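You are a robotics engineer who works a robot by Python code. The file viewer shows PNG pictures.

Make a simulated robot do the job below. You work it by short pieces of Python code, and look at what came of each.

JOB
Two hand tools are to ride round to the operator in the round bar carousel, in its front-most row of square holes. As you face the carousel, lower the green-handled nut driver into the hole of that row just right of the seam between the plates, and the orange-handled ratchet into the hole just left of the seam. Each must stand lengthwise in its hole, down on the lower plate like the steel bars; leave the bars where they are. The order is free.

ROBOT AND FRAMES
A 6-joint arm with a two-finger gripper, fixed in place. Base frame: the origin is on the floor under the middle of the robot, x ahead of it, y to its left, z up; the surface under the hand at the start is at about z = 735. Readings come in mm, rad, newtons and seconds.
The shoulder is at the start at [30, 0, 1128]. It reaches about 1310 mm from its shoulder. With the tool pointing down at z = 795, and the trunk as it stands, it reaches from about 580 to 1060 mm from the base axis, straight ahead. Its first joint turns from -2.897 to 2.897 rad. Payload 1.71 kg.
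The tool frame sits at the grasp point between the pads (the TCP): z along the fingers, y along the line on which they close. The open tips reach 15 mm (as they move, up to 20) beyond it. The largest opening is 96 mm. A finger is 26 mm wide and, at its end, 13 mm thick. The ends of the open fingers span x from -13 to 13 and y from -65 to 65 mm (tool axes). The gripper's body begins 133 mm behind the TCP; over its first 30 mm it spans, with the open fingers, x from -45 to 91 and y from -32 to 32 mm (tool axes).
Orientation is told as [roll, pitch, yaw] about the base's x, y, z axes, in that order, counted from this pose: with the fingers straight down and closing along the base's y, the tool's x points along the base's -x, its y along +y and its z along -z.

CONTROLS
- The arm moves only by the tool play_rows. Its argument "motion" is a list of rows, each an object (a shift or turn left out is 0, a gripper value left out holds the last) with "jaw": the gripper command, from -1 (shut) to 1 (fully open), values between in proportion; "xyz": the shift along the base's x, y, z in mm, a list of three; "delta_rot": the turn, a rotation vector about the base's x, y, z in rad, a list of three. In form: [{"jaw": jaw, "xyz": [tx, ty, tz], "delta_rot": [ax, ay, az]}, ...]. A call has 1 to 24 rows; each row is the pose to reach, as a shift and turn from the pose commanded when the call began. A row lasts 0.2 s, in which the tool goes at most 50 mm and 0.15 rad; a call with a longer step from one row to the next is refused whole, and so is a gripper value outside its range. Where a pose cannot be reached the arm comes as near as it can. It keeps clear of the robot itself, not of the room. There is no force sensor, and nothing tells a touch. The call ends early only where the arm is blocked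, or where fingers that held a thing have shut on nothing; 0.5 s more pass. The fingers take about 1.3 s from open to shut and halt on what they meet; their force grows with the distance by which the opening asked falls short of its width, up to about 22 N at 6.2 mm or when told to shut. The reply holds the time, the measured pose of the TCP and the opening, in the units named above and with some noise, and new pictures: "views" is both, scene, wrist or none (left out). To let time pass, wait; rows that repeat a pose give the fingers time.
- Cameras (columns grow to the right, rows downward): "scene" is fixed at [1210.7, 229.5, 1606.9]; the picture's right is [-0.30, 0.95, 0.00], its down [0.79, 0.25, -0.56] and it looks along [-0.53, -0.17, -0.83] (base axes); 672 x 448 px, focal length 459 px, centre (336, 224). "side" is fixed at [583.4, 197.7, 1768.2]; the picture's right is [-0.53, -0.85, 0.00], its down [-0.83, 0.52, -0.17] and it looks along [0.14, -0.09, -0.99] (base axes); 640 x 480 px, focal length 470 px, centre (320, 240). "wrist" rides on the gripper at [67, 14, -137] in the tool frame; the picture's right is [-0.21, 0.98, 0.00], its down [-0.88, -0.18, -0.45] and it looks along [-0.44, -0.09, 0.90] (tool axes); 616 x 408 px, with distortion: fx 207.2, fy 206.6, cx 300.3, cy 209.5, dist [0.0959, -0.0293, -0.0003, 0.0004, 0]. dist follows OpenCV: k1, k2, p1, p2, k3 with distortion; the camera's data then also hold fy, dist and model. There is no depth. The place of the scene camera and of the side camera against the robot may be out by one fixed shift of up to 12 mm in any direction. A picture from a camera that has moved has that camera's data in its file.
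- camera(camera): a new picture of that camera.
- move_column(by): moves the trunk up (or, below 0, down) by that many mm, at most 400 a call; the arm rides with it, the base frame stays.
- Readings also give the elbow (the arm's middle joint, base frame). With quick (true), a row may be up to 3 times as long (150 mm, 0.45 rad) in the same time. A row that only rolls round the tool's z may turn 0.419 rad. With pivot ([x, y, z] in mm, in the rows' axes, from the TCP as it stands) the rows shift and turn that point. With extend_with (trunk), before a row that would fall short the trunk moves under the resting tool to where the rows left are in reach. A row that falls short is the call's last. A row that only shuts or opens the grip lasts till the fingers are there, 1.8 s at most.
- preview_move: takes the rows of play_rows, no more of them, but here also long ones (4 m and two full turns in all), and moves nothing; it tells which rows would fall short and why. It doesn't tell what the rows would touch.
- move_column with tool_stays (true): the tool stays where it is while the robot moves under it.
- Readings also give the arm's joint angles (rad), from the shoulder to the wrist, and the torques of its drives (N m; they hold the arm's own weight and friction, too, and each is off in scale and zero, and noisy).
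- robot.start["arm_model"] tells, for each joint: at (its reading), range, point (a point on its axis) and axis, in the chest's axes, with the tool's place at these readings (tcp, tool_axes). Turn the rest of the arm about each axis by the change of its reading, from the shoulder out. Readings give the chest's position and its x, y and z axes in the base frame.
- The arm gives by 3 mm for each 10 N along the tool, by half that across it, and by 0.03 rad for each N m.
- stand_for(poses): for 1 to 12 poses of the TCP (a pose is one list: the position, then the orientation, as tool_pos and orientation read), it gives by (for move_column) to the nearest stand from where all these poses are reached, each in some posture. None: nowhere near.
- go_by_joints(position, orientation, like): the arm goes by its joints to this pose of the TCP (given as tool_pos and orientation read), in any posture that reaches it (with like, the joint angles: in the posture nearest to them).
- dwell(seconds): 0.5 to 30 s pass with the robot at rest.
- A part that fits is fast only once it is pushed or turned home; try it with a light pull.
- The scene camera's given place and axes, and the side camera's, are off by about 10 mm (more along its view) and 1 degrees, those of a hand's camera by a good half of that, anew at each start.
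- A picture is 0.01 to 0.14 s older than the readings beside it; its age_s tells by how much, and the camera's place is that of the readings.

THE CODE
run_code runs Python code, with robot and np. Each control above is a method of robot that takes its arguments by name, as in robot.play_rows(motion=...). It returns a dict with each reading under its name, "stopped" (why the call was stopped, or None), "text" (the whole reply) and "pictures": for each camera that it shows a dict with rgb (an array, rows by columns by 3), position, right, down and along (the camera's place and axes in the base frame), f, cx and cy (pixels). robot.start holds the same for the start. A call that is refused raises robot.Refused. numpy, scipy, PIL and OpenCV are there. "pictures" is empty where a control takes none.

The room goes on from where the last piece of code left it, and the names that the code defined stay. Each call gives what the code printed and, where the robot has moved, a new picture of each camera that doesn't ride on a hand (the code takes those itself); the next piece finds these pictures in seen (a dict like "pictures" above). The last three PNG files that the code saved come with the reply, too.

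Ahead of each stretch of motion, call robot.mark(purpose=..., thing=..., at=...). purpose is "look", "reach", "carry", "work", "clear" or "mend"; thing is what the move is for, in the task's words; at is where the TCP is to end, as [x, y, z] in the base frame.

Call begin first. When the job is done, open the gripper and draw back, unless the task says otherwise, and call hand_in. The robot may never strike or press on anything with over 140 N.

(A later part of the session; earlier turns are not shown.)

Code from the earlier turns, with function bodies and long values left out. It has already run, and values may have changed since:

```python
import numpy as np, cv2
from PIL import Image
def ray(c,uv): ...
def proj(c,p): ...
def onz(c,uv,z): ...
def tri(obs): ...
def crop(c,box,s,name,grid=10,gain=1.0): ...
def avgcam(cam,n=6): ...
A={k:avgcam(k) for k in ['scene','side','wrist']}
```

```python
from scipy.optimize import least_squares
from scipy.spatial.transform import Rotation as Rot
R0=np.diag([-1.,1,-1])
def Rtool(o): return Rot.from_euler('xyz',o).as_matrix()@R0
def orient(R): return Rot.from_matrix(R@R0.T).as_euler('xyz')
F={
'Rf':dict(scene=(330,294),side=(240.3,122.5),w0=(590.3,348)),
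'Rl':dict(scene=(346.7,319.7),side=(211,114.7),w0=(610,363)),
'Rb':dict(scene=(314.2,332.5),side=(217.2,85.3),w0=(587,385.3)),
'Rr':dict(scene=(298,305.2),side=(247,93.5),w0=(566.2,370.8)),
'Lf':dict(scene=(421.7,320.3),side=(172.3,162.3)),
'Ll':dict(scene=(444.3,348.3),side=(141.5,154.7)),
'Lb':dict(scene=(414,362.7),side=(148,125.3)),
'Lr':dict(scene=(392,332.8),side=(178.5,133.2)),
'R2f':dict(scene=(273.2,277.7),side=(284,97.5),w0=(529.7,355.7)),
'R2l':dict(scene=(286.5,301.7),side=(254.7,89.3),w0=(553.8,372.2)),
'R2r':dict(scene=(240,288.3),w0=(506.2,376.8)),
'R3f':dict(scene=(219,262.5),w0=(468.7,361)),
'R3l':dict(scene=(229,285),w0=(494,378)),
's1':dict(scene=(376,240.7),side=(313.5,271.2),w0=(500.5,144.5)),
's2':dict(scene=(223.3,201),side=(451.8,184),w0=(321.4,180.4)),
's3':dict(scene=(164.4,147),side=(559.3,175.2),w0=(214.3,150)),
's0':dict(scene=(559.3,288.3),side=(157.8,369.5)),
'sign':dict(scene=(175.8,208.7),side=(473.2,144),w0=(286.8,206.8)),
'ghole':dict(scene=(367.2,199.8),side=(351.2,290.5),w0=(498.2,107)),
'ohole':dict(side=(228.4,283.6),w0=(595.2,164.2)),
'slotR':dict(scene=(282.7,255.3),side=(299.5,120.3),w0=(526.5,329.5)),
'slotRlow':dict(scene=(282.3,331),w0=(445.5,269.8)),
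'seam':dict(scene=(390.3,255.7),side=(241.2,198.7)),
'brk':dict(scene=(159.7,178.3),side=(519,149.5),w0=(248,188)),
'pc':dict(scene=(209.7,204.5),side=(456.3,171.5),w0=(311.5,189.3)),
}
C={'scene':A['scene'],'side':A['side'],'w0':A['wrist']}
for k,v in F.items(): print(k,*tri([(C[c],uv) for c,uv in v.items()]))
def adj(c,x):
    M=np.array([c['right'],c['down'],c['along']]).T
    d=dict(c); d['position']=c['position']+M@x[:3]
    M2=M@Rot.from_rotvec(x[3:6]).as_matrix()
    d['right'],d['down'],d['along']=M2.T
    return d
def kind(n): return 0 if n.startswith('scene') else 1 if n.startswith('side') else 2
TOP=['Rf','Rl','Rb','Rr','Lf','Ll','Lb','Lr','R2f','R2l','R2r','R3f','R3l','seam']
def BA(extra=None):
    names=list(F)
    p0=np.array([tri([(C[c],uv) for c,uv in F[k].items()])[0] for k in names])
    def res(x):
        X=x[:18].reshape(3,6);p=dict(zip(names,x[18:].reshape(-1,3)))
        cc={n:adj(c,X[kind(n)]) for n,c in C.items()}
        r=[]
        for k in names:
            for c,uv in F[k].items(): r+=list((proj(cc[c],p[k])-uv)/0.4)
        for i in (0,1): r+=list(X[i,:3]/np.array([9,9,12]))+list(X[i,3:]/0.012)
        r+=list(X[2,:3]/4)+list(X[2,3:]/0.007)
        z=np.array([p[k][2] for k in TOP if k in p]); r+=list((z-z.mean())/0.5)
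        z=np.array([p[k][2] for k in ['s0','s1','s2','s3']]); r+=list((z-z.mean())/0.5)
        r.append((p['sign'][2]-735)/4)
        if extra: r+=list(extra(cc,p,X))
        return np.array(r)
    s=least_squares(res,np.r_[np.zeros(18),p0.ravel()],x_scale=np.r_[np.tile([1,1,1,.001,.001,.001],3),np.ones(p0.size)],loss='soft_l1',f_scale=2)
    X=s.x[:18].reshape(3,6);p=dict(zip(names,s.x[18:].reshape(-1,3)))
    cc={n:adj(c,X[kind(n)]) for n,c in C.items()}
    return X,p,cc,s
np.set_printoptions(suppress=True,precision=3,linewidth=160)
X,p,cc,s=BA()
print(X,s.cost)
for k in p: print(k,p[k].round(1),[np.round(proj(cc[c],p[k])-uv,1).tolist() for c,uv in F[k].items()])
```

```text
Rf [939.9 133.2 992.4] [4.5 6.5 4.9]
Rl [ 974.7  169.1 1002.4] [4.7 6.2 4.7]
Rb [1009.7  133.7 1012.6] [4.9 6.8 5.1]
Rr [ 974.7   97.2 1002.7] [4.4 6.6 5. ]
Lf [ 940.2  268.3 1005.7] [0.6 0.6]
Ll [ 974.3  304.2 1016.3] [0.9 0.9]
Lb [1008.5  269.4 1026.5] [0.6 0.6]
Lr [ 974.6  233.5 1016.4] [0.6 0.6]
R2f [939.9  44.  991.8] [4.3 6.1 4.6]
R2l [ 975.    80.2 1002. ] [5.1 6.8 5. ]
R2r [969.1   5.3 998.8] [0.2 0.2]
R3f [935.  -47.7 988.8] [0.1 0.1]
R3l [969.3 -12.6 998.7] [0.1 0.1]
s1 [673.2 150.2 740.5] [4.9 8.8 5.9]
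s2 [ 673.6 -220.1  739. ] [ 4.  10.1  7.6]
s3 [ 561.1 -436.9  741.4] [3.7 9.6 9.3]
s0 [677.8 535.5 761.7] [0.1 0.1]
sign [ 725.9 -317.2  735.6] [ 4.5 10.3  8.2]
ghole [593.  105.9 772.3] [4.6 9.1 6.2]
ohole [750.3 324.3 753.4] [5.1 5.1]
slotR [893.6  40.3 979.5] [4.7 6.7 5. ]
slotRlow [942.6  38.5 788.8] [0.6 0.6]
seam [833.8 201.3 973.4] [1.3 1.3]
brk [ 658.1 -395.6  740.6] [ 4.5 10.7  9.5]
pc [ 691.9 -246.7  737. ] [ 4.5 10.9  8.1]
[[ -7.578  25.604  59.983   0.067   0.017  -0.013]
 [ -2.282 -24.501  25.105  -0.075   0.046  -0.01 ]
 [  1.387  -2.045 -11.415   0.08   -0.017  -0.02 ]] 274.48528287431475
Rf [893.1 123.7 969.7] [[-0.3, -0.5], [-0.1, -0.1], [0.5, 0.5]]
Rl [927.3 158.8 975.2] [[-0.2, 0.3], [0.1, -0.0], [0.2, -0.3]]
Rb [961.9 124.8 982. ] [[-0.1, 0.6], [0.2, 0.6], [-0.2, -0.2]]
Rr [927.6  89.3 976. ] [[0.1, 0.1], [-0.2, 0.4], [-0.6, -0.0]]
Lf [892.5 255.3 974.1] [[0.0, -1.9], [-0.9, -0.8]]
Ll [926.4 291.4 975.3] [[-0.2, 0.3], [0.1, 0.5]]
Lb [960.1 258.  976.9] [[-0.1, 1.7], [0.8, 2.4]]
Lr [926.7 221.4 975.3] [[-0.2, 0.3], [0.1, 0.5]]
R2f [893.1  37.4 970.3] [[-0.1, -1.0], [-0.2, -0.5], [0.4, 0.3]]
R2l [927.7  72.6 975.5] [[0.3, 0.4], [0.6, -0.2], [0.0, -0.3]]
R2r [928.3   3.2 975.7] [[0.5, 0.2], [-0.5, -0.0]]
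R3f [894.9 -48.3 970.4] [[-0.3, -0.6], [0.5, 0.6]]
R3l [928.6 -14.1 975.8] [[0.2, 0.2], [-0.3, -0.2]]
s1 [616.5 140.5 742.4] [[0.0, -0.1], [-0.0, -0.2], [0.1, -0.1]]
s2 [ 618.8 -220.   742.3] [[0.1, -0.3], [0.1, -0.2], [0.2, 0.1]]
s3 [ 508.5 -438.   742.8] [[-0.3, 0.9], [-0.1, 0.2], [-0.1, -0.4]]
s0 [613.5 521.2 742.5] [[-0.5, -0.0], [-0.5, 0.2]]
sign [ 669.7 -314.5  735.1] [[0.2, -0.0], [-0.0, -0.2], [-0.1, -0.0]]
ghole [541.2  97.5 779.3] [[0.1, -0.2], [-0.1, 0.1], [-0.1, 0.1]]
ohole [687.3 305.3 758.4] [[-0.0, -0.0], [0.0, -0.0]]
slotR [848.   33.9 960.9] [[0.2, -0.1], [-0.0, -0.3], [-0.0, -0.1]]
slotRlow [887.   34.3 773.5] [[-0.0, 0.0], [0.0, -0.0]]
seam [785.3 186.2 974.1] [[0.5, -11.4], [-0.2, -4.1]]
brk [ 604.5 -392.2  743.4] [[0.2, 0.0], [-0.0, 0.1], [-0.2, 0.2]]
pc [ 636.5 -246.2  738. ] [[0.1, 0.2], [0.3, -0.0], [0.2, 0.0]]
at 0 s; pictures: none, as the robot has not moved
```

```python
TOP=['Rf','Rl','Rb','Rr','Lf','Ll','Lb','Lr','R2f','R2l','R2r','R3f','R3l','seam']
def BA(extra=None):
    names=list(F)
    p0=np.array([tri([(C[c],uv) for c,uv in F[k].items()])[0] for k in names])
    def res(x):
        X=x[:18].reshape(3,6);p=dict(zip(names,x[18:].reshape(-1,3)))
        cc={n:adj(c,X[kind(n)]) for n,c in C.items()}
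        r=[]
        for k in names:
            for c,uv in F[k].items(): r+=list((proj(cc[c],p[k])-uv)/0.4)
        for i in (0,1): r+=list(X[i,:3]/np.array([9,9,12]))+list(X[i,3:]/0.012)
        r+=list(X[2,:3]/4)+list(X[2,3:]/0.007)
        q=np.array([p[k] for k in TOP if k in p]); Am=np.c_[q[:,:2]-q[:,:2].mean(0),np.ones(len(q))]
        r+=list((q[:,2]-Am@np.linalg.lstsq(Am,q[:,2],rcond=None)[0])/0.5)
        z=np.array([p[k][2] for k in ['s0','s1','s2','s3']]); r+=list((z-z.mean())/0.5)
        r.append((p['sign'][2]-735)/4)
        if extra: r+=list(extra(cc,p,X))
        return np.array(r)
    s=least_squares(res,np.r_[np.zeros(18),p0.ravel()],x_scale=np.r_[np.tile([1,1,1,.001,.001,.001],3),np.ones(p0.size)],loss='soft_l1',f_scale=2)
    X=s.x[:18].reshape(3,6);p=dict(zip(names,s.x[18:].reshape(-1,3)))
    cc={n:adj(c,X[kind(n)]) for n,c in C.items()}
    return X,p,cc,s
X,p,cc,s=BA()
print(X,s.cost)
for k in p: print(k,p[k].round(1),[np.round(proj(cc[c],p[k])-uv,1).tolist() for c,uv in F[k].items()])
q=np.array([p[k] for k in TOP]);n=np.linalg.svd(q-q.mean(0))[2][2];n*=np.sign(n[2]);print(n,np.degrees(np.arccos(n[2])))
print((p['slotR']-p['slotRlow']),(p['slotR']-p['slotRlow'])@n)
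tp=np.array(robot.start['tool_pos']);Rt=Rtool(robot.start['orientation'])
for c in cc:
    print(c,[proj(cc[c],tp+Rt@np.array(v)).round(1) for v in [(0,48,0),(0,-48,0),(0,57,15),(0,-57,15)]])
```

```text
[[-0.466 -1.447  6.104 -0.006  0.002  0.008]
 [ 1.526  0.153  0.055 -0.01   0.006  0.004]
 [ 0.652  1.472 -1.579 -0.002  0.    -0.004]] 12.305202151694196
Rf [935.8 132.4 990.7] [[-0.0, -0.1], [-0.3, 0.2], [-0.2, 0.0]]
Rl [ 970.5  167.9 1000.8] [[-0.0, -0.1], [0.0, -0.1], [0.1, -0.0]]
Rb [1005.   132.5 1011.2] [[-0.1, 0.1], [0.2, 0.3], [0.1, 0.3]]
Rr [ 970.2   96.4 1001.2] [[0.1, -0.0], [-0.3, 0.3], [-0.5, 0.2]]
Lf [936.2 267.8 990.6] [[-0.1, -0.1], [-0.1, 0.0]]
Ll [ 970.9  303.9 1001.1] [[0.1, 0.0], [0.1, -0.0]]
Lb [1005.3  268.4 1011.5] [[-0.1, 0.0], [-0.1, 0.1]]
Lr [ 970.7  232.2 1001.1] [[-0.1, 0.1], [-0.0, 0.1]]
R2f [935.4  43.5 990.6] [[-0.0, -0.1], [-0.4, -0.2], [-0.1, -0.3]]
R2l [ 970.1   79.1 1000.8] [[0.2, 0.2], [0.6, -0.3], [0.3, -0.1]]
R2r [ 970.     7.5 1000.8] [[0.2, -0.1], [-0.2, 0.2]]
R3f [936.  -45.2 990.5] [[-0.3, -0.0], [0.3, -0.2]]
R3l [ 970.   -10.4 1000.7] [[-0.1, -0.0], [0.1, -0.0]]
s1 [669.7 151.3 734.6] [[0.1, 0.1], [0.1, -0.2], [-0.0, -0.2]]
s2 [ 669.1 -220.2  734.5] [[-0.1, 0.1], [0.1, -0.1], [0.2, -0.1]]
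s3 [ 555.  -439.2  734.5] [[-0.1, -0.2], [-0.2, -0.0], [-0.1, -0.0]]
s0 [669.6 543.7 734.5] [[-0.1, -0.1], [-0.2, 0.0]]
sign [ 721.1 -317.   733.3] [[0.1, -0.0], [0.0, -0.1], [-0.1, 0.1]]
ghole [589.  107.4 766.1] [[-0.0, 0.0], [0.0, 0.1], [0.0, 0.1]]
ohole [742.3 320.8 758.3] [[0.0, 0.0], [-0.0, 0.0]]
slotR [889.1  39.8 978.2] [[0.1, -0.0], [0.0, -0.1], [0.0, -0.1]]
slotRlow [944.1  39.9 790.1] [[-0.0, 0.0], [0.0, -0.0]]
seam [828.  200.3 957.8] [[0.3, -0.1], [0.1, -0.3]]
brk [ 653.  -396.1  737. ] [[0.1, 0.0], [-0.1, 0.2], [-0.3, 0.3]]
pc [ 687.4 -246.8  733.1] [[-0.0, 0.2], [0.4, 0.0], [0.3, 0.0]]
[-0.289  0.     0.957] 16.800225363716624
[-54.939  -0.048 188.17 ] 196.01757718458998
scene [array([217.4,  56.9]), array([171.3,  47.7]), array([223.5,  64.6]), array([169.5,  53.6])]
side [array([538.9, 182. ]), array([588. , 150.2]), array([529.9, 187.6]), array([587.2, 150.6])]
w0 [array([366.7, 195.2]), array([238.8, 218.8]), array([373.2, 185.5]), array([233.2, 211.9])]
at 0 s; pictures: none, as the robot has not moved
```

```python
sc,sd,w0=cc['scene'],cc['side'],cc['w0']
gend=tri([(sc,(373,201.8)),(sd,(348,297.7)),(w0,(503.5,100))]);print('gend',gend)
gtip=tri([(sc,(272.3,207.2)),(sd,(411.2,215)),(w0,(376,165.7))]);print('gtip',gtip)
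gneck=tri([(sc,(327.5,204.5)),(sd,(377,259.5)),(w0,(439,133))]);print('gneck',gneck)
print(np.linalg.norm(gend[0]-gtip[0]),np.linalg.norm(gend[0]-gneck[0]))
d=gtip[0]-gend[0];print(np.degrees(np.arctan2(d[1],d[0])))
print('sq top',tri([(sc,(422,215.7)),(sd,(299,321.7)),(w0,(578.5,92.5))]))
print('oneck',tri([(sc,(433,249)),(sd,(266.5,304.3)),(w0,(577,128.5))]))
print('ohead',tri([(sc,(421,219)),(sd,(299.6,321.4)),(w0,(568.5,93))]))
oend=onz(sd,(222.7,280.9),747);otip=onz(sd,(306.8,325.3),742)
print(oend,otip,np.linalg.norm(oend-otip),np.degrees(np.arctan2(*(oend-otip)[[1,0]])))
# rim
nn=np.array([-0.287,0,0.958]);nn/=np.linalg.norm(nn)
HR=np.mean([p[k] for k in ['Rf','Rl','Rb','Rr']],0);HL=np.mean([p[k] for k in ['Lf','Ll','Lb','Lr']],0)
uu=np.array([nn[2],0,-nn[0]])
def onpl(c,uv,w=0):
    o,d=ray(c,uv);return o+d*((HR+w*nn-o)@nn)/(d@nn)
rim=np.array([onpl(sd,uv) for uv in [(241.2,198.7),(320,133),(150,237),(0,253.5),(396.5,0),(50,254)]]+[onpl(sc,uv) for uv in [(260,236.3),(470,281.5),(390.3,255.7)]])
q=np.c_[(rim-HR)@uu,rim[:,1]]
sol=least_squares(lambda x:np.hypot(q[:,0]-x[0],q[:,1]-x[1])-x[2],[450,200,600]);print(HR,HL,sol.x,sol.fun)
for w in (-196,-200):
    print(w,[ (np.round((onpl(sd,uv,w)-HR)@uu,1),onpl(sd,uv,w)[1].round(1)) for uv in [(223,108.5),(167,140.5)]], [ (np.round((onpl(w0,uv,w)-HR)@uu,1),onpl(w0,uv,w)[1].round(1)) for uv in [(505.5,294),(490,309),(465.5,298),(450.5,313)]])
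crop(A['side'],(215,265,315,340),12,'a.png',gain=1.6,grid=5)
crop(A['side'],(335,205,425,305),11,'b.png',gain=1.6,grid=5)
crop(A['wrist'],(280,260,440,408),7,'c.png',gain=1.6)
```

```text
gend (array([581. , 120.8, 755.3]), array([1.6, 1. , 1.2]))
gtip (array([657.8, -98.7, 744.4]), array([0.6, 0.4, 0.6]))
gneck (array([615.8,  21.6, 749. ]), array([0.7, 0.2, 0.5]))
232.8031357177132 105.31557339729008
-70.71576754200501
sq top (array([593.9, 235.6, 765.3]), array([1.1, 0.7, 0.9]))
oneck (array([662.8, 274.9, 747.8]), array([0.9, 1. , 1.8]))
ohead (array([593.8, 234.8, 750.7]), array([0.3, 0.6, 0.4]))
[755.779 329.575 747.   ] [578.03  226.286 742.   ] 205.64107446119849 30.160601801542278
[ 970.362  132.316 1000.983] [ 970.744  268.065 1001.095] [497.389 200.293 645.838] [ 0.631 -0.718 -1.653  0.192 -0.027 -0.078  0.588  1.659 -0.593]
-196 [(np.float64(33.5), np.float64(132.9)), (np.float64(34.6), np.float64(268.7))] [(np.float64(-3.3), np.float64(166.5)), (np.float64(32.6), np.float64(130.0)), (np.float64(-3.7), np.float64(78.1)), (np.float64(33.2), np.float64(39.8))]
-200 [(np.float64(34.2), np.float64(132.7)), (np.float64(35.3), np.float64(269.0))] [(np.float64(-0.4), np.float64(169.6)), (np.float64(35.8), np.float64(132.8)), (np.float64(-0.8), np.float64(80.5)), (np.float64(36.4), np.float64(41.9))]
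at 0 s; pictures: a.png, b.png, c.png
```

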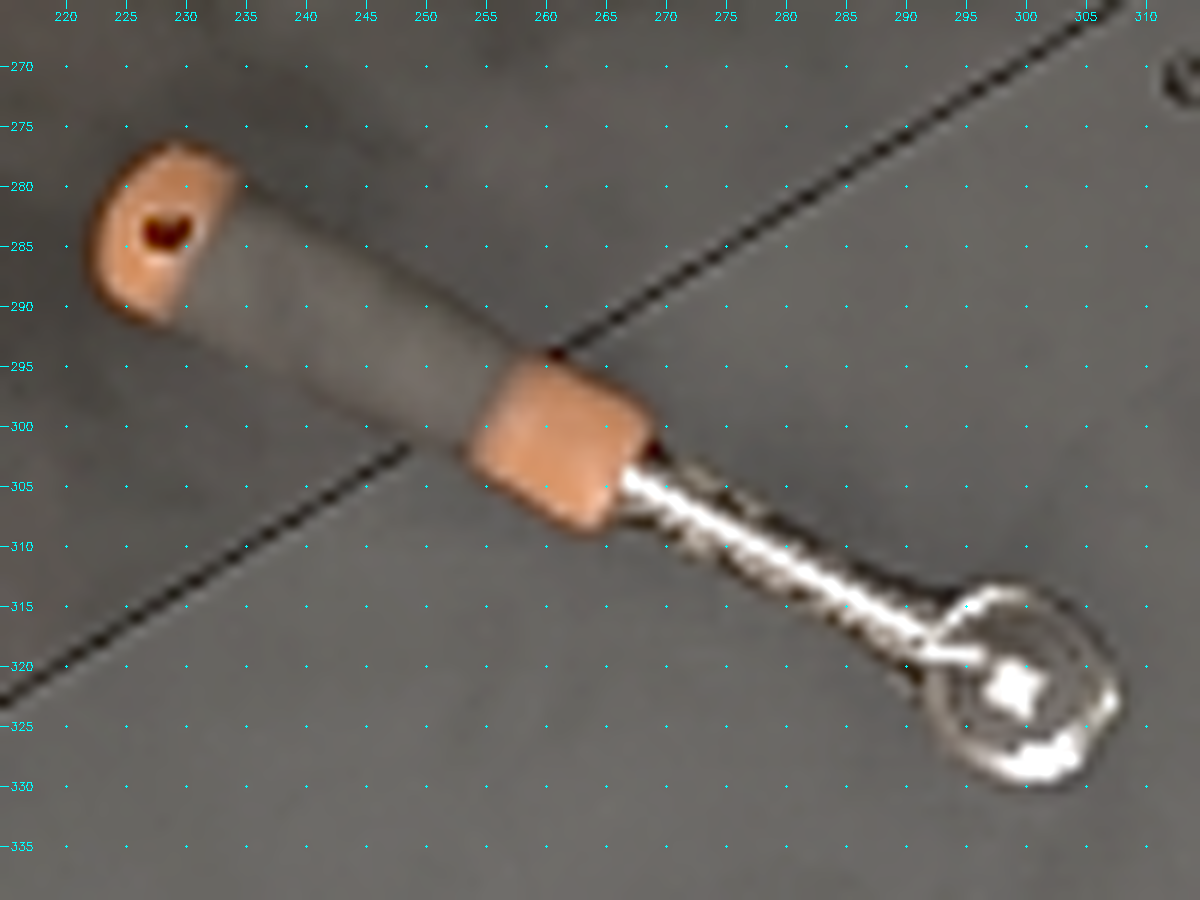

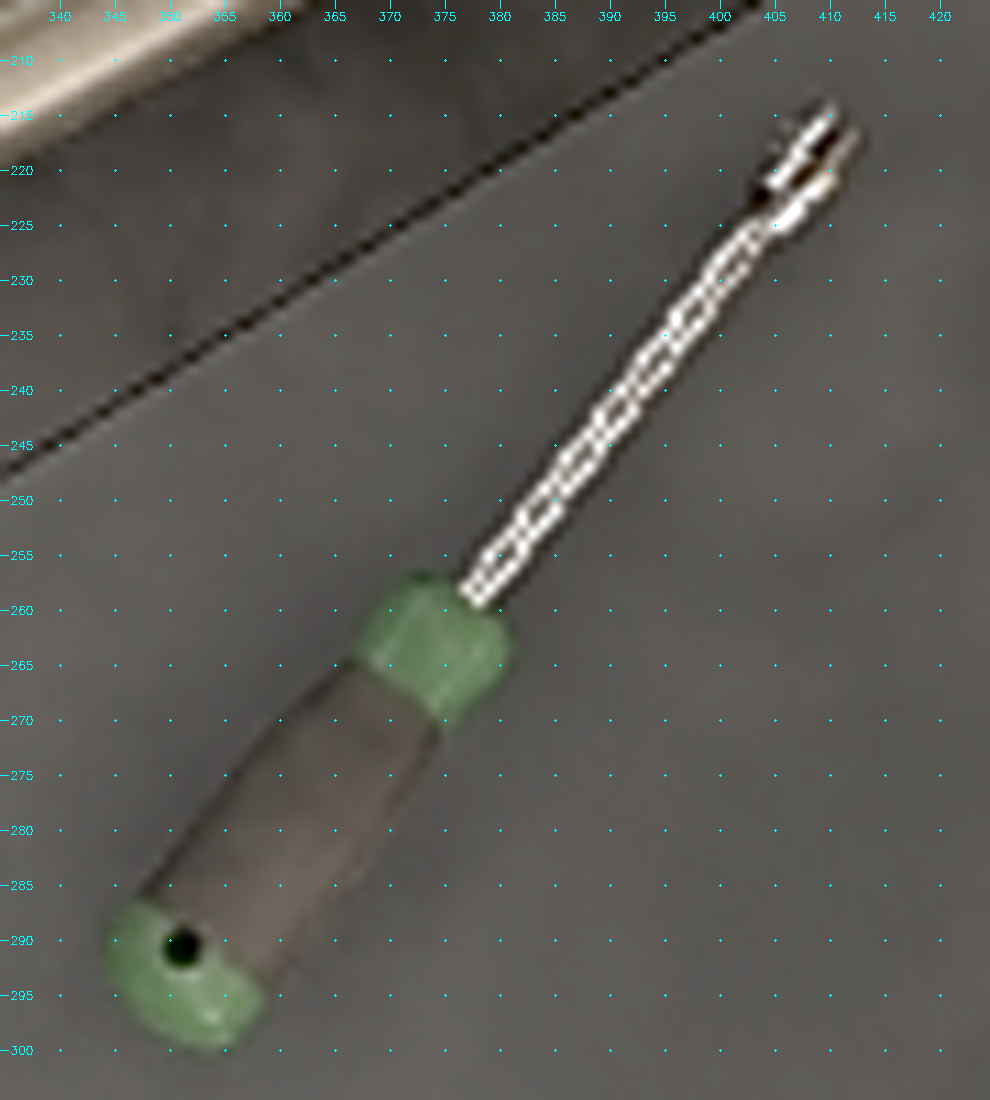

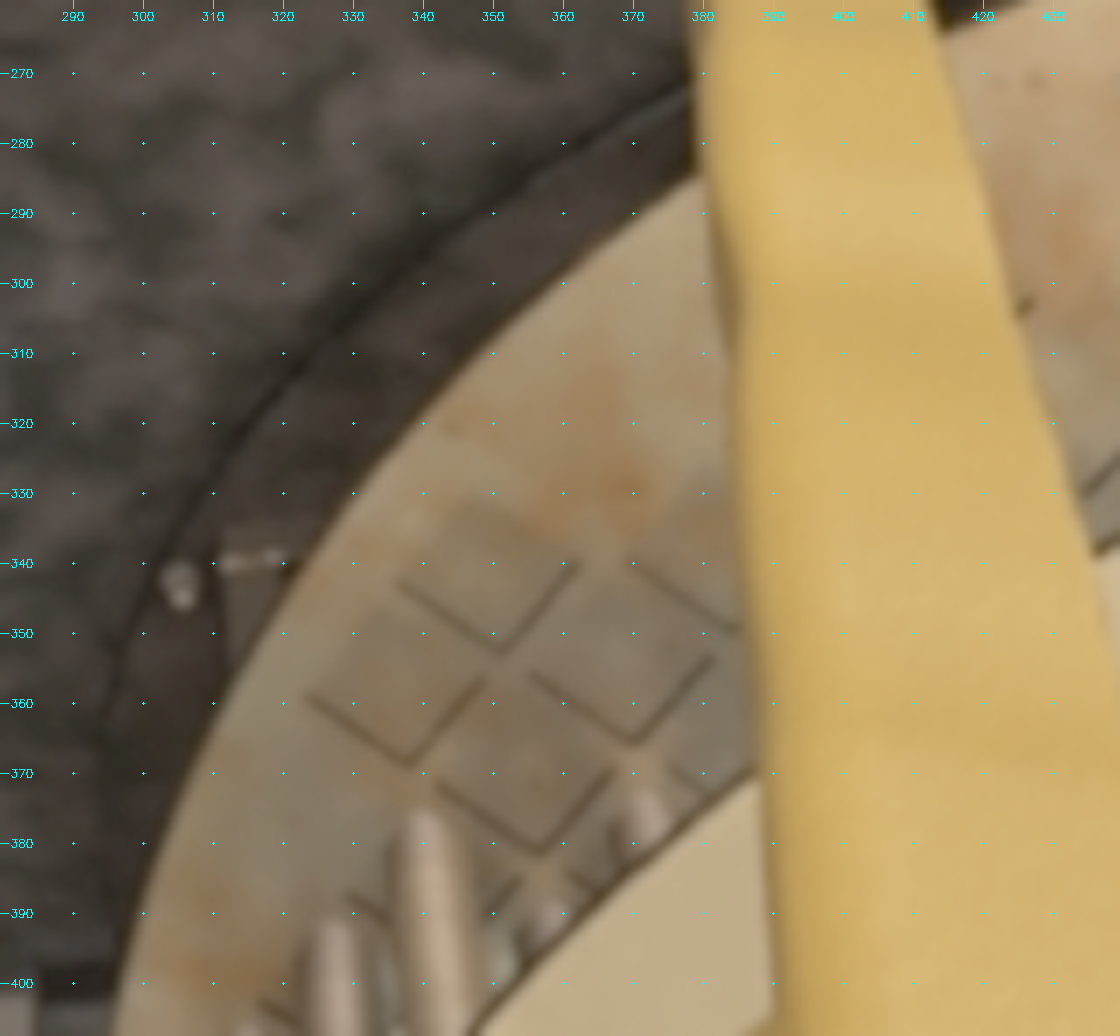

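```python
def draw(c,segs,box,s,name,gain=1.3,pts=()):
    x0,y0,x1,y1=box
    im=(255*np.clip(c['rgb'][y0:y1,x0:x1]/255.,0,1)**(1/gain)).astype(np.uint8)
    im=cv2.resize(im,None,fx=s,fy=s,interpolation=cv2.INTER_CUBIC).copy()
    f=lambda P_:tuple(int(round(v)) for v in (proj(c,P_)-[x0,y0]+0.5)*s)
    for sg in segs:
        for a,b in zip(sg[:-1],sg[1:]): cv2.line(im,f(a),f(b),(0,255,255),1,cv2.LINE_AA)
    for a in pts: cv2.circle(im,f(a),3,(255,0,255),-1)
    if name: Image.fromarray(im).save(name)
    return im
segs=[[tp+Rt@np.array(v) for v in [(13,sy*48,15),(-13,sy*48,15),(-13,sy*48,-15),(13,sy*48,-15),(13,sy*48,15)]] for sy in (1,-1)]
draw(w0,segs,(190,150,420,280),6,'a.png')
draw(sc,segs,(145,0,240,80),12,'b.png',gain=1.8)
draw(sd,segs,(510,120,620,205),10,'c.png',gain=1.6)
def frame(t,side,alpha):
    # t: handle->tip, side: unit vector from gripper toward the tool, across t ; camera on tip side
    t=np.array(t,float);t/=np.linalg.norm(t);s_=np.array(side,float);s_-=t*(s_@t);s_/=np.linalg.norm(s_)
    a=np.radians(alpha);z=np.cos(a)*s_+np.sin(a)*t;x=np.cos(a)*t-np.sin(a)*s_
    return np.c_[x,np.cross(z,x),z]
tg=np.array([np.cos(np.radians(-70.7)),np.sin(np.radians(-70.7)),-0.04])
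to=np.array([-np.cos(np.radians(30.2)),-np.sin(np.radians(30.2)),-0.02])
vv=np.array([0,1.,0])
def az(phi): return np.cos(np.radians(phi))*uu+np.sin(np.radians(phi))*vv
poses={'g':(np.array([588,101,755]),frame(tg,[0,0,-1],35)),
'g_up':(HR+240*nn,frame(-nn,az(5),35)),'g_in':(HR+18*nn,frame(-nn,az(5),35)),
'o':(np.array([742,321,757]),frame(to,[0,0,-1],10)),
'o_up':(HL+220*nn,frame(-nn,az(-8),10)),'o_in':(HL+18*nn,frame(-nn,az(-8),10))}
L=[]
for k,(P_,R_) in poses.items():
    l=[float(v) for v in np.r_[P_,orient(R_)]];L.append(l)
    print(k,np.round(l,2),robot.stand_for(poses=[l])['text'])
print(robot.stand_for(poses=L)['text'])
```

```text
g [588.   101.   755.     0.     0.57   1.91] by: -100.0
g_up [ 901.49  132.32 1230.89   -0.08   -1.25    0.16] by: 0.0
g_in [ 965.2   132.32 1018.23   -0.08   -1.25    0.16] by: 0.0
o [742.   321.   757.    -0.     0.15   0.53] by: 0.0
o_up [ 907.61  268.07 1211.84    2.8    -1.45   -2.94] by: 0.0
o_in [ 965.58  268.07 1018.34    2.8    -1.45   -2.94] by: 0.0
by: -100.0
at 0 s; pictures: scene, side, a.png, b.png, c.png
```

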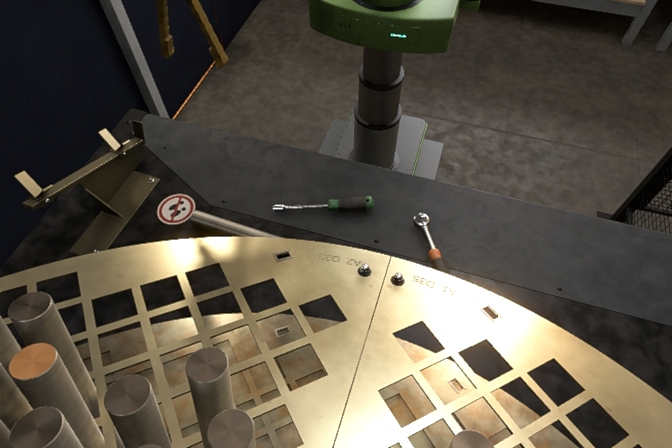

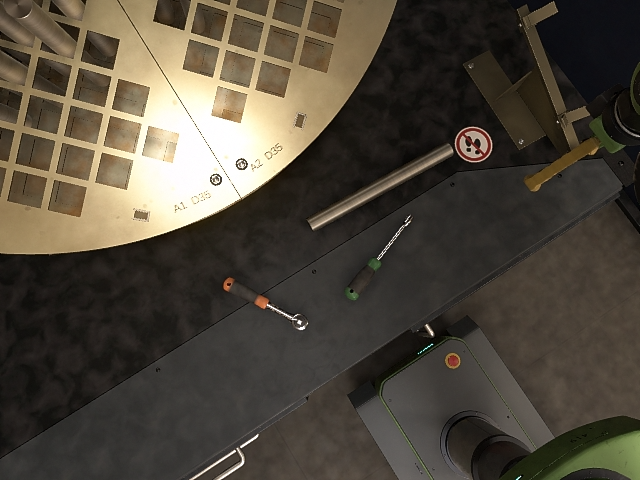

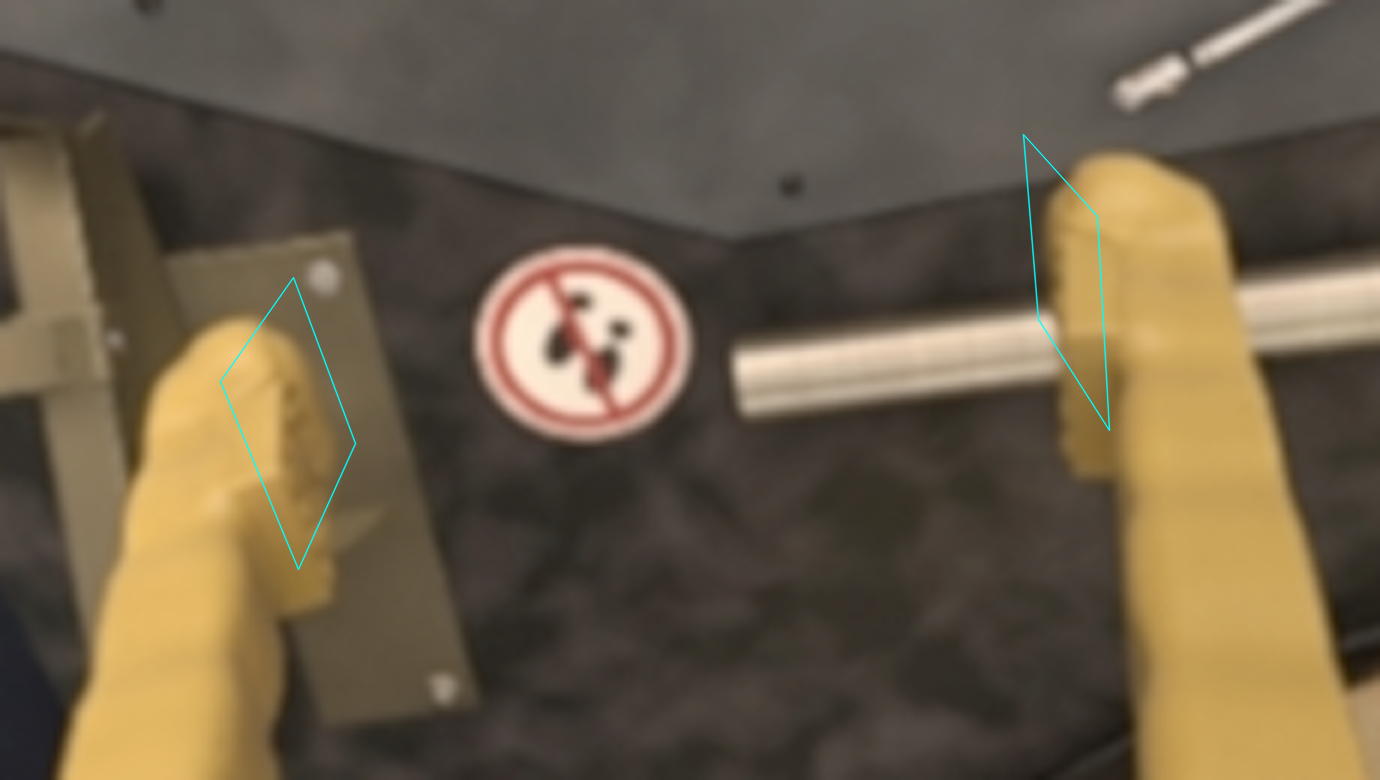

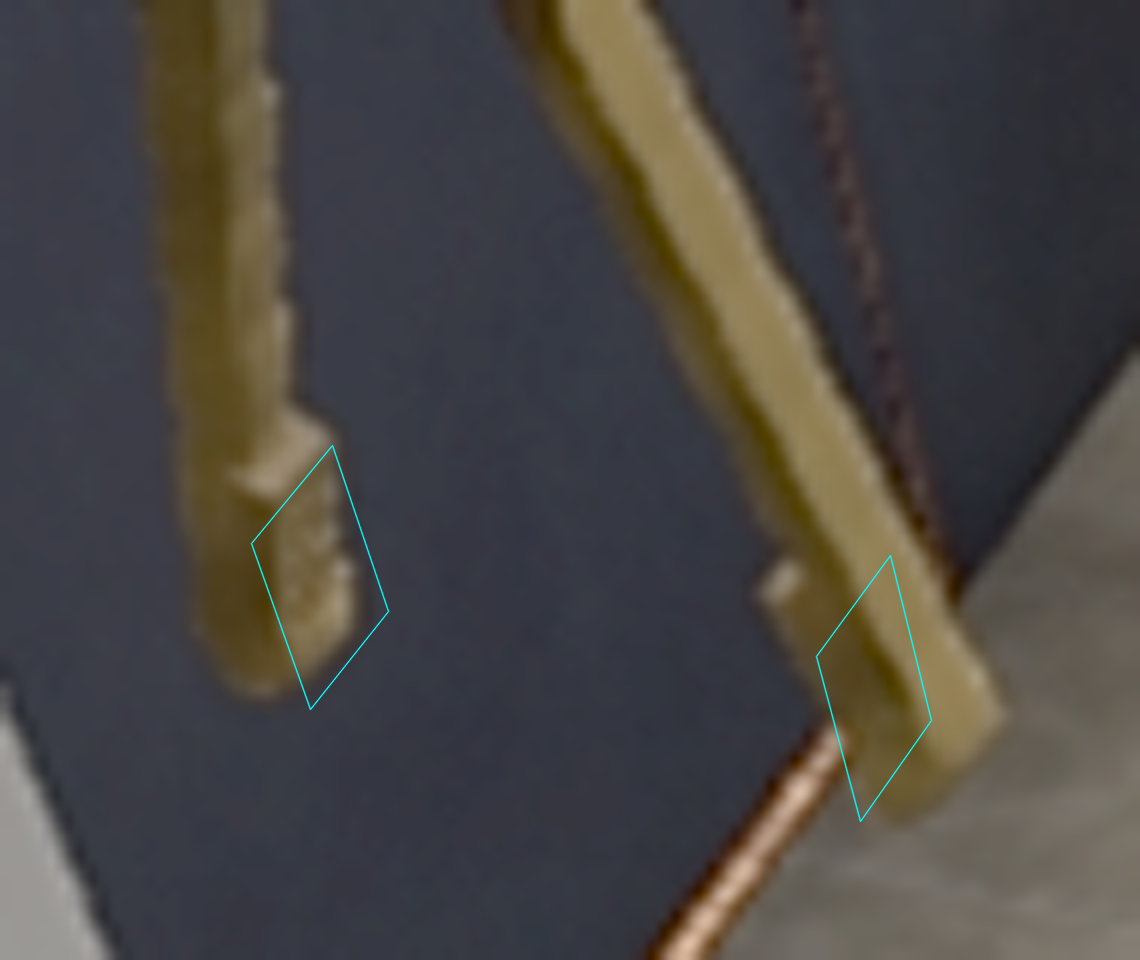

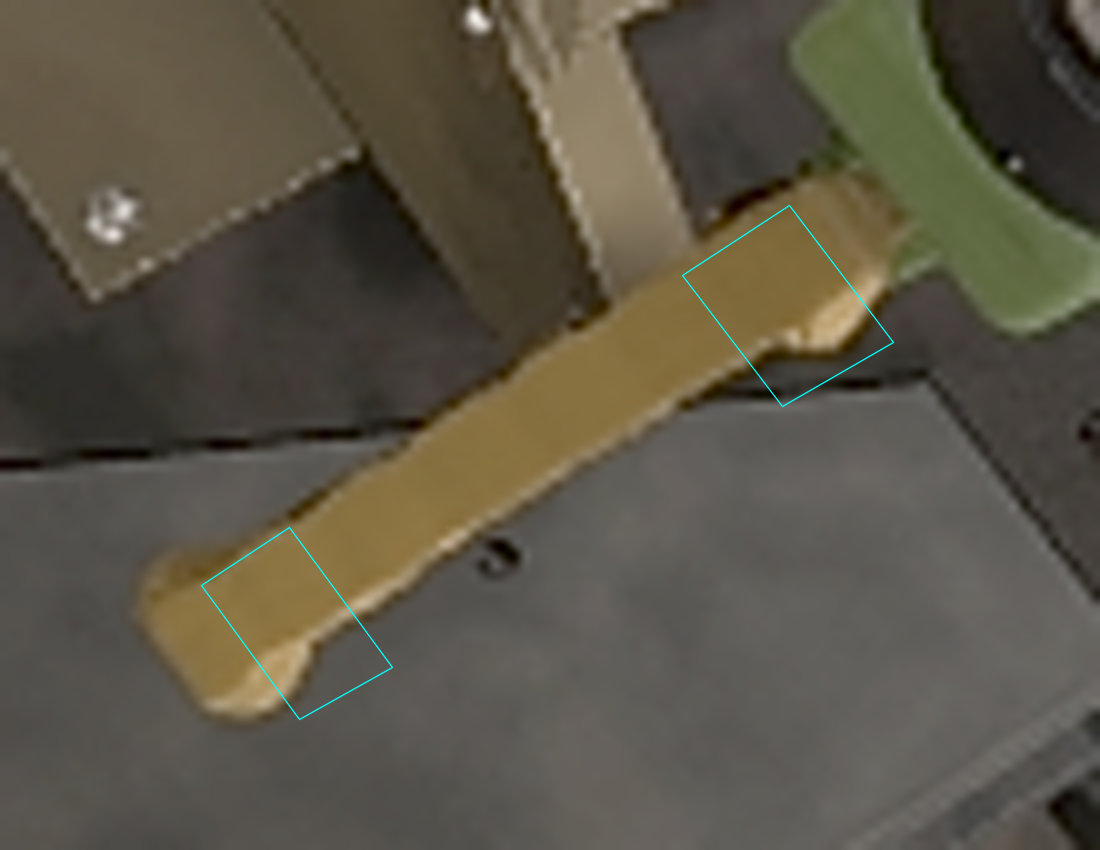

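```python
from scipy.interpolate import PchipInterpolator
Rb=Rot.from_euler('y',-np.pi/2).as_matrix()@R0
def ik(P_,R_,zs):
    W=P_-252*R_[:,2];a=np.arctan2(W[1],W[0]-30);r=np.hypot(W[0]-30,W[1])-100;z=W[2]-zs
    D=np.hypot(r,z);th=np.arctan2(r,z)
    j2=th-np.arccos((500**2+D*D-461**2)/(1000*D));j4=th+np.arccos((461**2+D*D-500**2)/(922*D))
    M=Rot.from_euler('z',-a).as_matrix()@R_@Rb.T
    j5,j6,j7=Rot.from_matrix(M).as_euler('XYX')
    return np.array([-a,j2,j4,j5,j6,j7])
def YP(yaw,pitch,roll=0): return Rtool(np.radians([roll,pitch,yaw]))
def path(wps,vmax=42,wmax=0.125,ease=2.0):
    # wps: [x,y,z,yaw,pitch,roll,gap]; smooth curve, eased at both ends
    W=np.array(wps,float)
    def cost(a,b): return max(np.linalg.norm(a[:3]-b[:3])/vmax,Rot.from_matrix(YP(*a[3:6])@YP(*b[3:6]).T).magnitude()/wmax,1e-6)
    t=np.r_[0,np.cumsum([cost(a,b) for a,b in zip(W[:-1],W[1:])])]
    f=PchipInterpolator(t,W);tt=np.linspace(0,t[-1],300);D=f(tt)
    sl=np.r_[0,np.cumsum([cost(a,b) for a,b in zip(D[:-1],D[1:])])]
    n_=1
    while True:
        k=np.arange(n_);w=np.minimum(1,np.minimum(k+1,n_-k)/(ease+1))
        if w.sum()>=sl[-1]: break
        n_+=1
    Q=f(np.interp(np.cumsum(w)/w.sum()*sl[-1],sl,tt))
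    return [(q_[:3],YP(*q_[3:6]),q_[6]) for q_ in Q]
cmd={'P':np.array([572.,-250,1066]),'R':R0.copy()}
def rows(ps): return [dict(jaw=float(np.clip(g/48-1,-1,1)),xyz=[float(v) for v in P_-cmd['P']],delta_rot=[float(v) for v in Rot.from_matrix(R_@cmd['R'].T).as_rotvec()]) for P_,R_,g in ps]
def play(ps):
    for i in range(0,len(ps),24):
        ch=ps[i:i+24];r=robot.play_rows(motion=rows(ch))
        cmd['P'],cmd['R']=np.array(ch[-1][0]),ch[-1][1]
        if r['stopped']: print('STOPPED',r['stopped']);break
    print(r['text']);print('err',np.array(r['tool_pos'])-cmd['P'],Rot.from_matrix(Rtool(r['orientation'])@cmd['R'].T).as_rotvec())
    return r
Rg=YP(109.3,31);Gx=np.array([581.3,120,751.3])+18*tg/np.linalg.norm(tg)
Gt=Gx-Rg[:,2]*11.5;print(Gt)
Gpre=Gt-Rg[:,2]*45+[0,0,25];print(Gpre)
ps=path([[572,-250,926,0,0,0,96],[585,-30,900,62,14,0,80],[*Gpre,109.3,31,0,66]])
for P_,R_,g in ps: print(P_.round(),ik(P_,R_,988).round(2),round(g))
print(ik(Gt,Rg,988),ik(tp,Rt,1128))
for k,(P_,R_) in poses.items(): print(k,ik(P_,R_,988))
```

```text
[585.287 108.615 760.438]
[577.627 130.489 824.011]
[ 573. -241.  926.] [ 0.42  0.28  2.25 -0.    1.58 -0.46] 95
[ 575. -225.  926.] [ 0.39  0.28  2.26 -0.01  1.59 -0.51] 94
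[ 577. -199.  924.] [ 0.34  0.27  2.26 -0.02  1.61 -0.58] 93
[ 579. -174.  922.] [ 0.29  0.27  2.27 -0.04  1.62 -0.66] 91
[ 581. -149.  920.] [ 0.24  0.28  2.27 -0.06  1.64 -0.73] 89
[ 582. -125.  917.] [ 0.18  0.28  2.28 -0.09  1.66 -0.8 ] 87
[ 584. -100.  913.] [ 0.13  0.29  2.3  -0.11  1.67 -0.86] 85
[584. -76. 909.] [ 0.07  0.29  2.31 -0.15  1.68 -0.93] 84
[585. -52. 904.] [ 0.01  0.3   2.32 -0.18  1.69 -0.99] 82
[585. -28. 900.] [-0.04  0.31  2.34 -0.21  1.69 -1.06] 80
[585.  -5. 894.] [-0.1   0.32  2.36 -0.25  1.7  -1.12] 78
[584.  18. 885.] [-0.16  0.34  2.39 -0.3   1.7  -1.18] 76
[584.  41. 875.] [-0.23  0.36  2.42 -0.34  1.69 -1.24] 74
[583.  64. 864.] [-0.29  0.38  2.46 -0.39  1.69 -1.3 ] 72
[581.  86. 851.] [-0.35  0.41  2.5  -0.44  1.67 -1.35] 70
[580. 109. 838.] [-0.41  0.44  2.55 -0.49  1.66 -1.41] 68
[578. 123. 829.] [-0.45  0.46  2.58 -0.52  1.64 -1.44] 67
[578. 130. 824.] [-0.46  0.47  2.6  -0.54  1.64 -1.46] 66
[-0.424  0.599  2.74  -0.539  1.615 -1.496] [ 0.433  0.282  2.252  0.     1.573 -0.434]
g [-0.421  0.62   2.76  -0.569  1.616 -1.5  ]
g_up [-0.179  0.227  1.936 -0.301  0.336  0.292]
g_in [-0.163  0.564  2.317 -0.257  0.332  0.245]
o [-0.428  0.857  2.307 -0.015  1.725 -0.1  ]
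o_up [-0.448  0.445  2.16  -1.774  0.596  1.78 ]
o_in [-0.415  0.785  2.439 -1.785  0.563  1.793]
at 0 s; pictures: none, as the robot has not moved
```

```python
robot.mark(purpose='reach',thing='green-handled nut driver',at=[float(v) for v in Gt])
r=robot.move_column(by=-140);print(r['text'])
cmd['P']=np.array([572.,-250,926])
pv=robot.preview_move(motion=rows(ps+[(Gt,Rg,66)]));print(pv['text'])
```

```text
clock: 2.3
tool_pos: [572.4, -249.0, 925.2]
orientation: [0.001, 0.002, 0.001]
finger_gap: 95.9
joint angles: [0.445, 0.241, 0.0, 2.244, 0.005, 1.559, -0.445]
joint torques: [1.63, -25.34, -0.08, -14.21, 0.12, 0.04, -0.03]
elbow: [136.7, -47.4, 1473.1]
trunk travel left (down, up): [-155.0, 235.0]
chest position: [15.8, 0.1, 989.5]
chest axes: [[0.9999, -0.0001, -0.0157], [0.0001, 1.0, 0.0], [0.0157, 0.0, 0.9999]]
every row is in reach
at 2 s; pictures: scene, side
```

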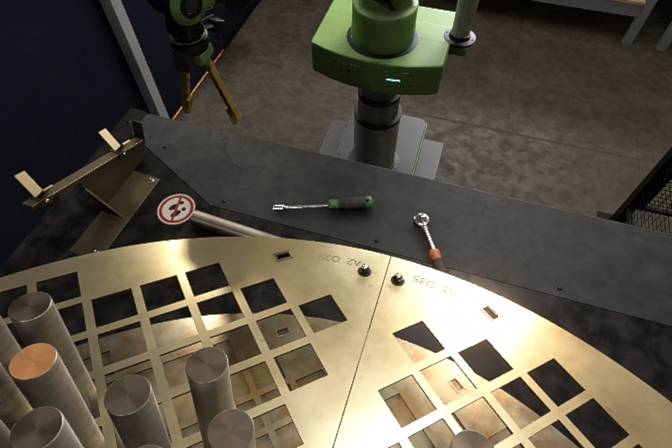

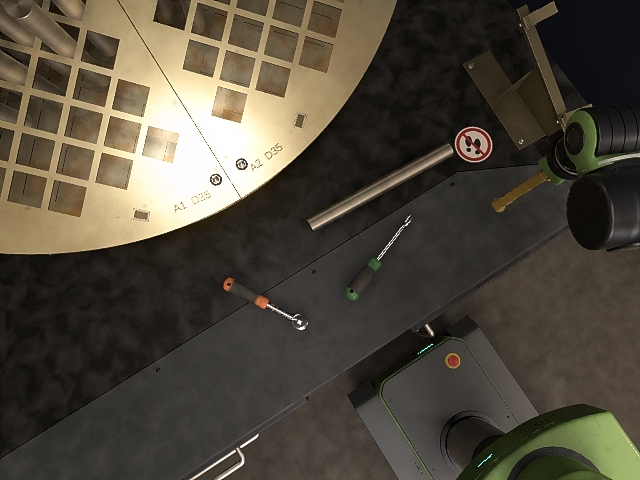

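```python
def snap(n_=5):
    S={k:avgcam(k,n_) for k in ['scene','side','wrist']}
    rs=[robot.camera(camera='wrist') for i in range(3)]
    if 'tool_pos' in rs[0]:
        S['P']=np.mean([r['tool_pos'] for r in rs],0);S['R']=Rot.from_matrix([Rtool(r['orientation']) for r in rs]).mean().as_matrix()
    return S
S1=snap();print(S1.get('P'))
r=play(ps)
S2=snap()
def cal(S): return adj(S['scene'],X[0]),adj(S['side'],X[1]),adj(S['wrist'],X[2])
c1,c2,c3=cal(S2)
draw(c3,[[gend[0],gtip[0]]],(0,0,616,408),2.2,'a.png',pts=[p[k] for k in p if (p[k]-c3['position'])@c3['along']>80])
crop(S2['scene'],(280,0,540,260),4,'b.png',gain=1.6,grid=20)
crop(S1['scene'],(130,0,270,140),7,'c.png',gain=2,grid=20)
```

```text
None
clock: 7.2
tool_pos: [577.2, 129.8, 823.9]
orientation: [0.002, 0.541, 1.907]
finger_gap: 64.9
joint angles: [-0.48, 0.433, 0.0, 2.595, -0.545, 1.634, -1.442]
joint torques: [0.72, -28.62, 0.28, -9.64, -0.84, 0.2, 0.02]
elbow: [217.2, 94.1, 1441.5]
joints allow a turn about the tool's z of: [4.363, -1.396]
trunk travel left (down, up): [-155.0, 235.0]
chest position: [15.8, 0.2, 989.4]
chest axes: [[0.9999, -0.0001, -0.0157], [0.0001, 1.0, -0.0001], [0.0157, 0.0001, 0.9999]]
err [-0.427 -0.689 -0.111] [-0.001  0.002 -0.002]
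at 7 s; pictures: scene, side, a.png, b.png, c.png
```

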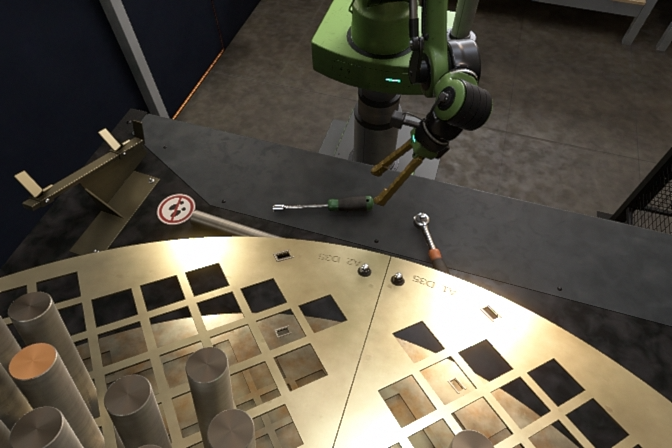

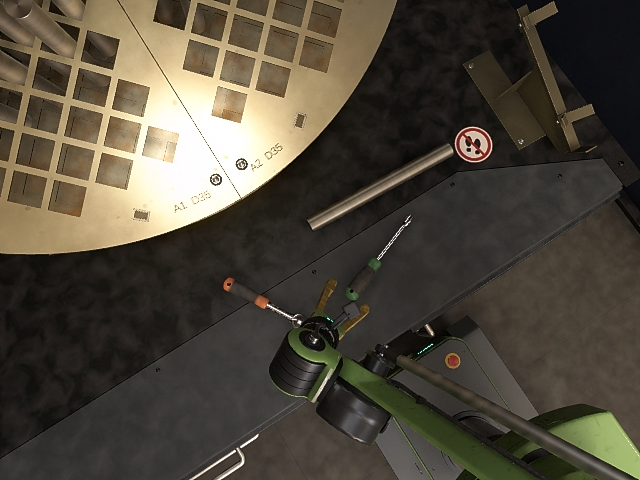

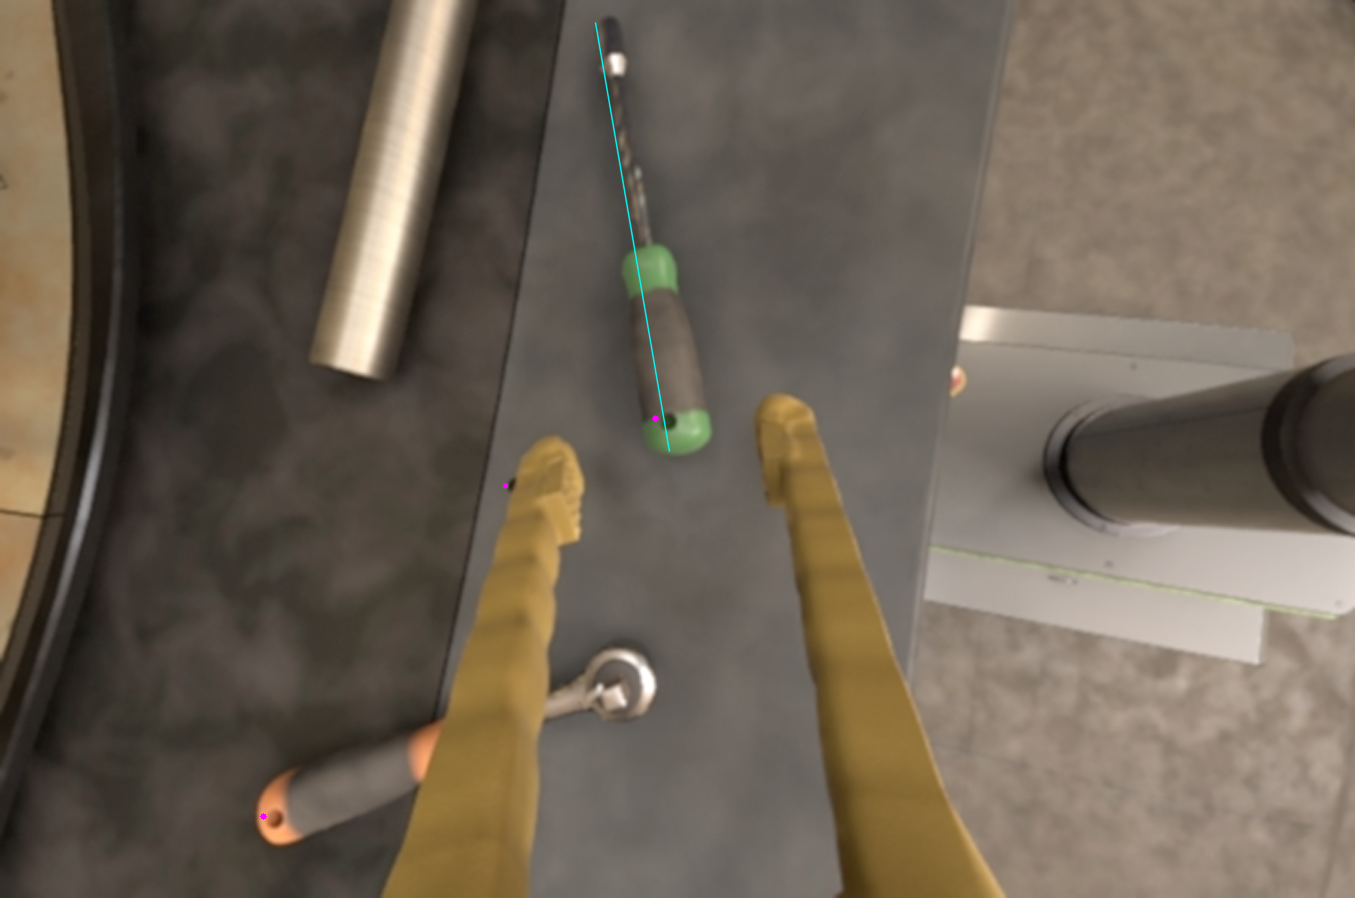

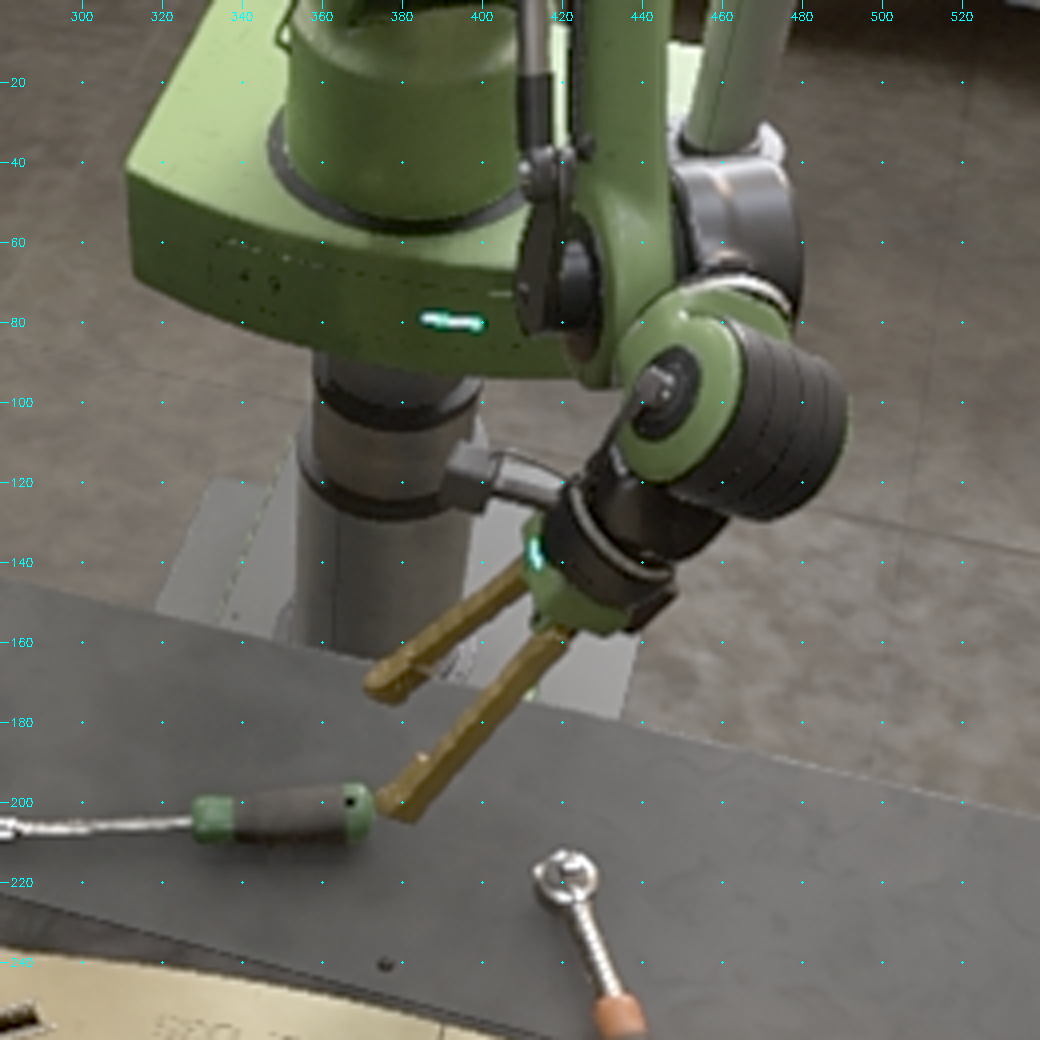

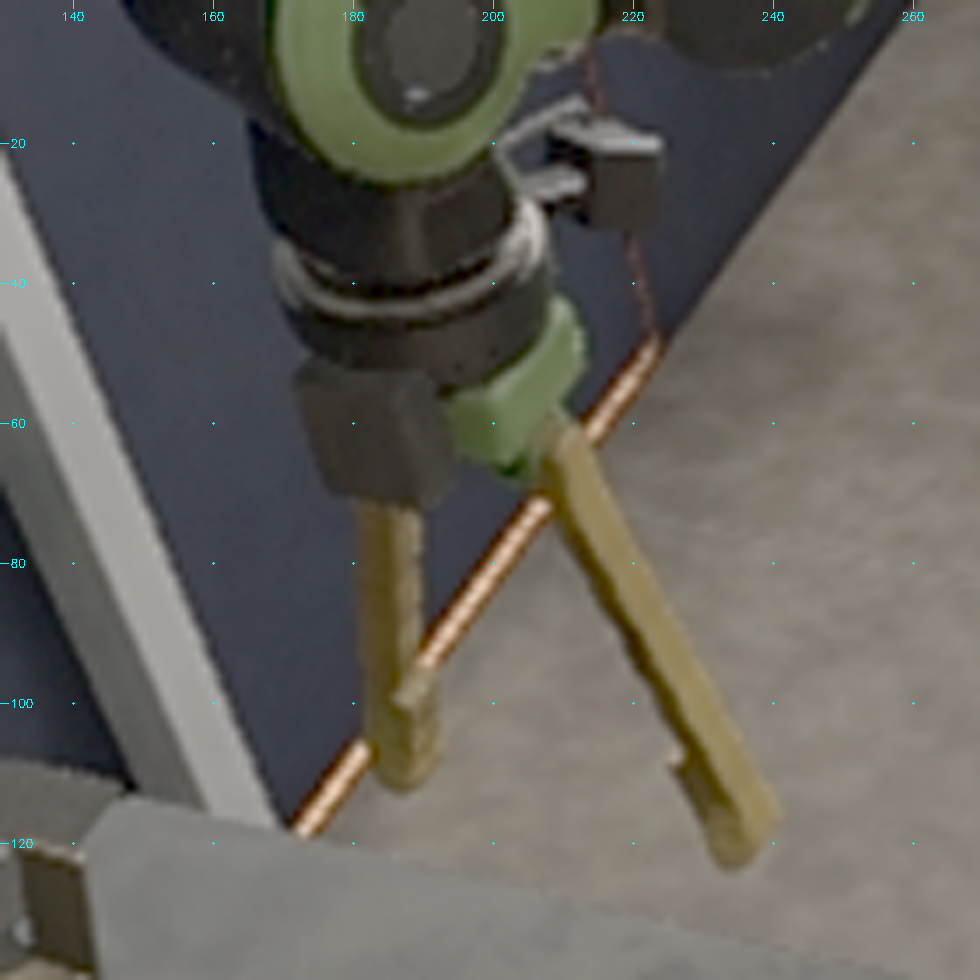

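```python
crop(S2['wrist'],(215,0,395,260),5,'a.png',gain=1.4)
crop(S2['wrist'],(100,280,320,400),6,'b.png',gain=1.4)
crop(S1['wrist'],(130,70,616,408),3,'c.png',gain=1.4,grid=20)
```

```text
at 7 s; pictures: a.png, b.png, c.png
```

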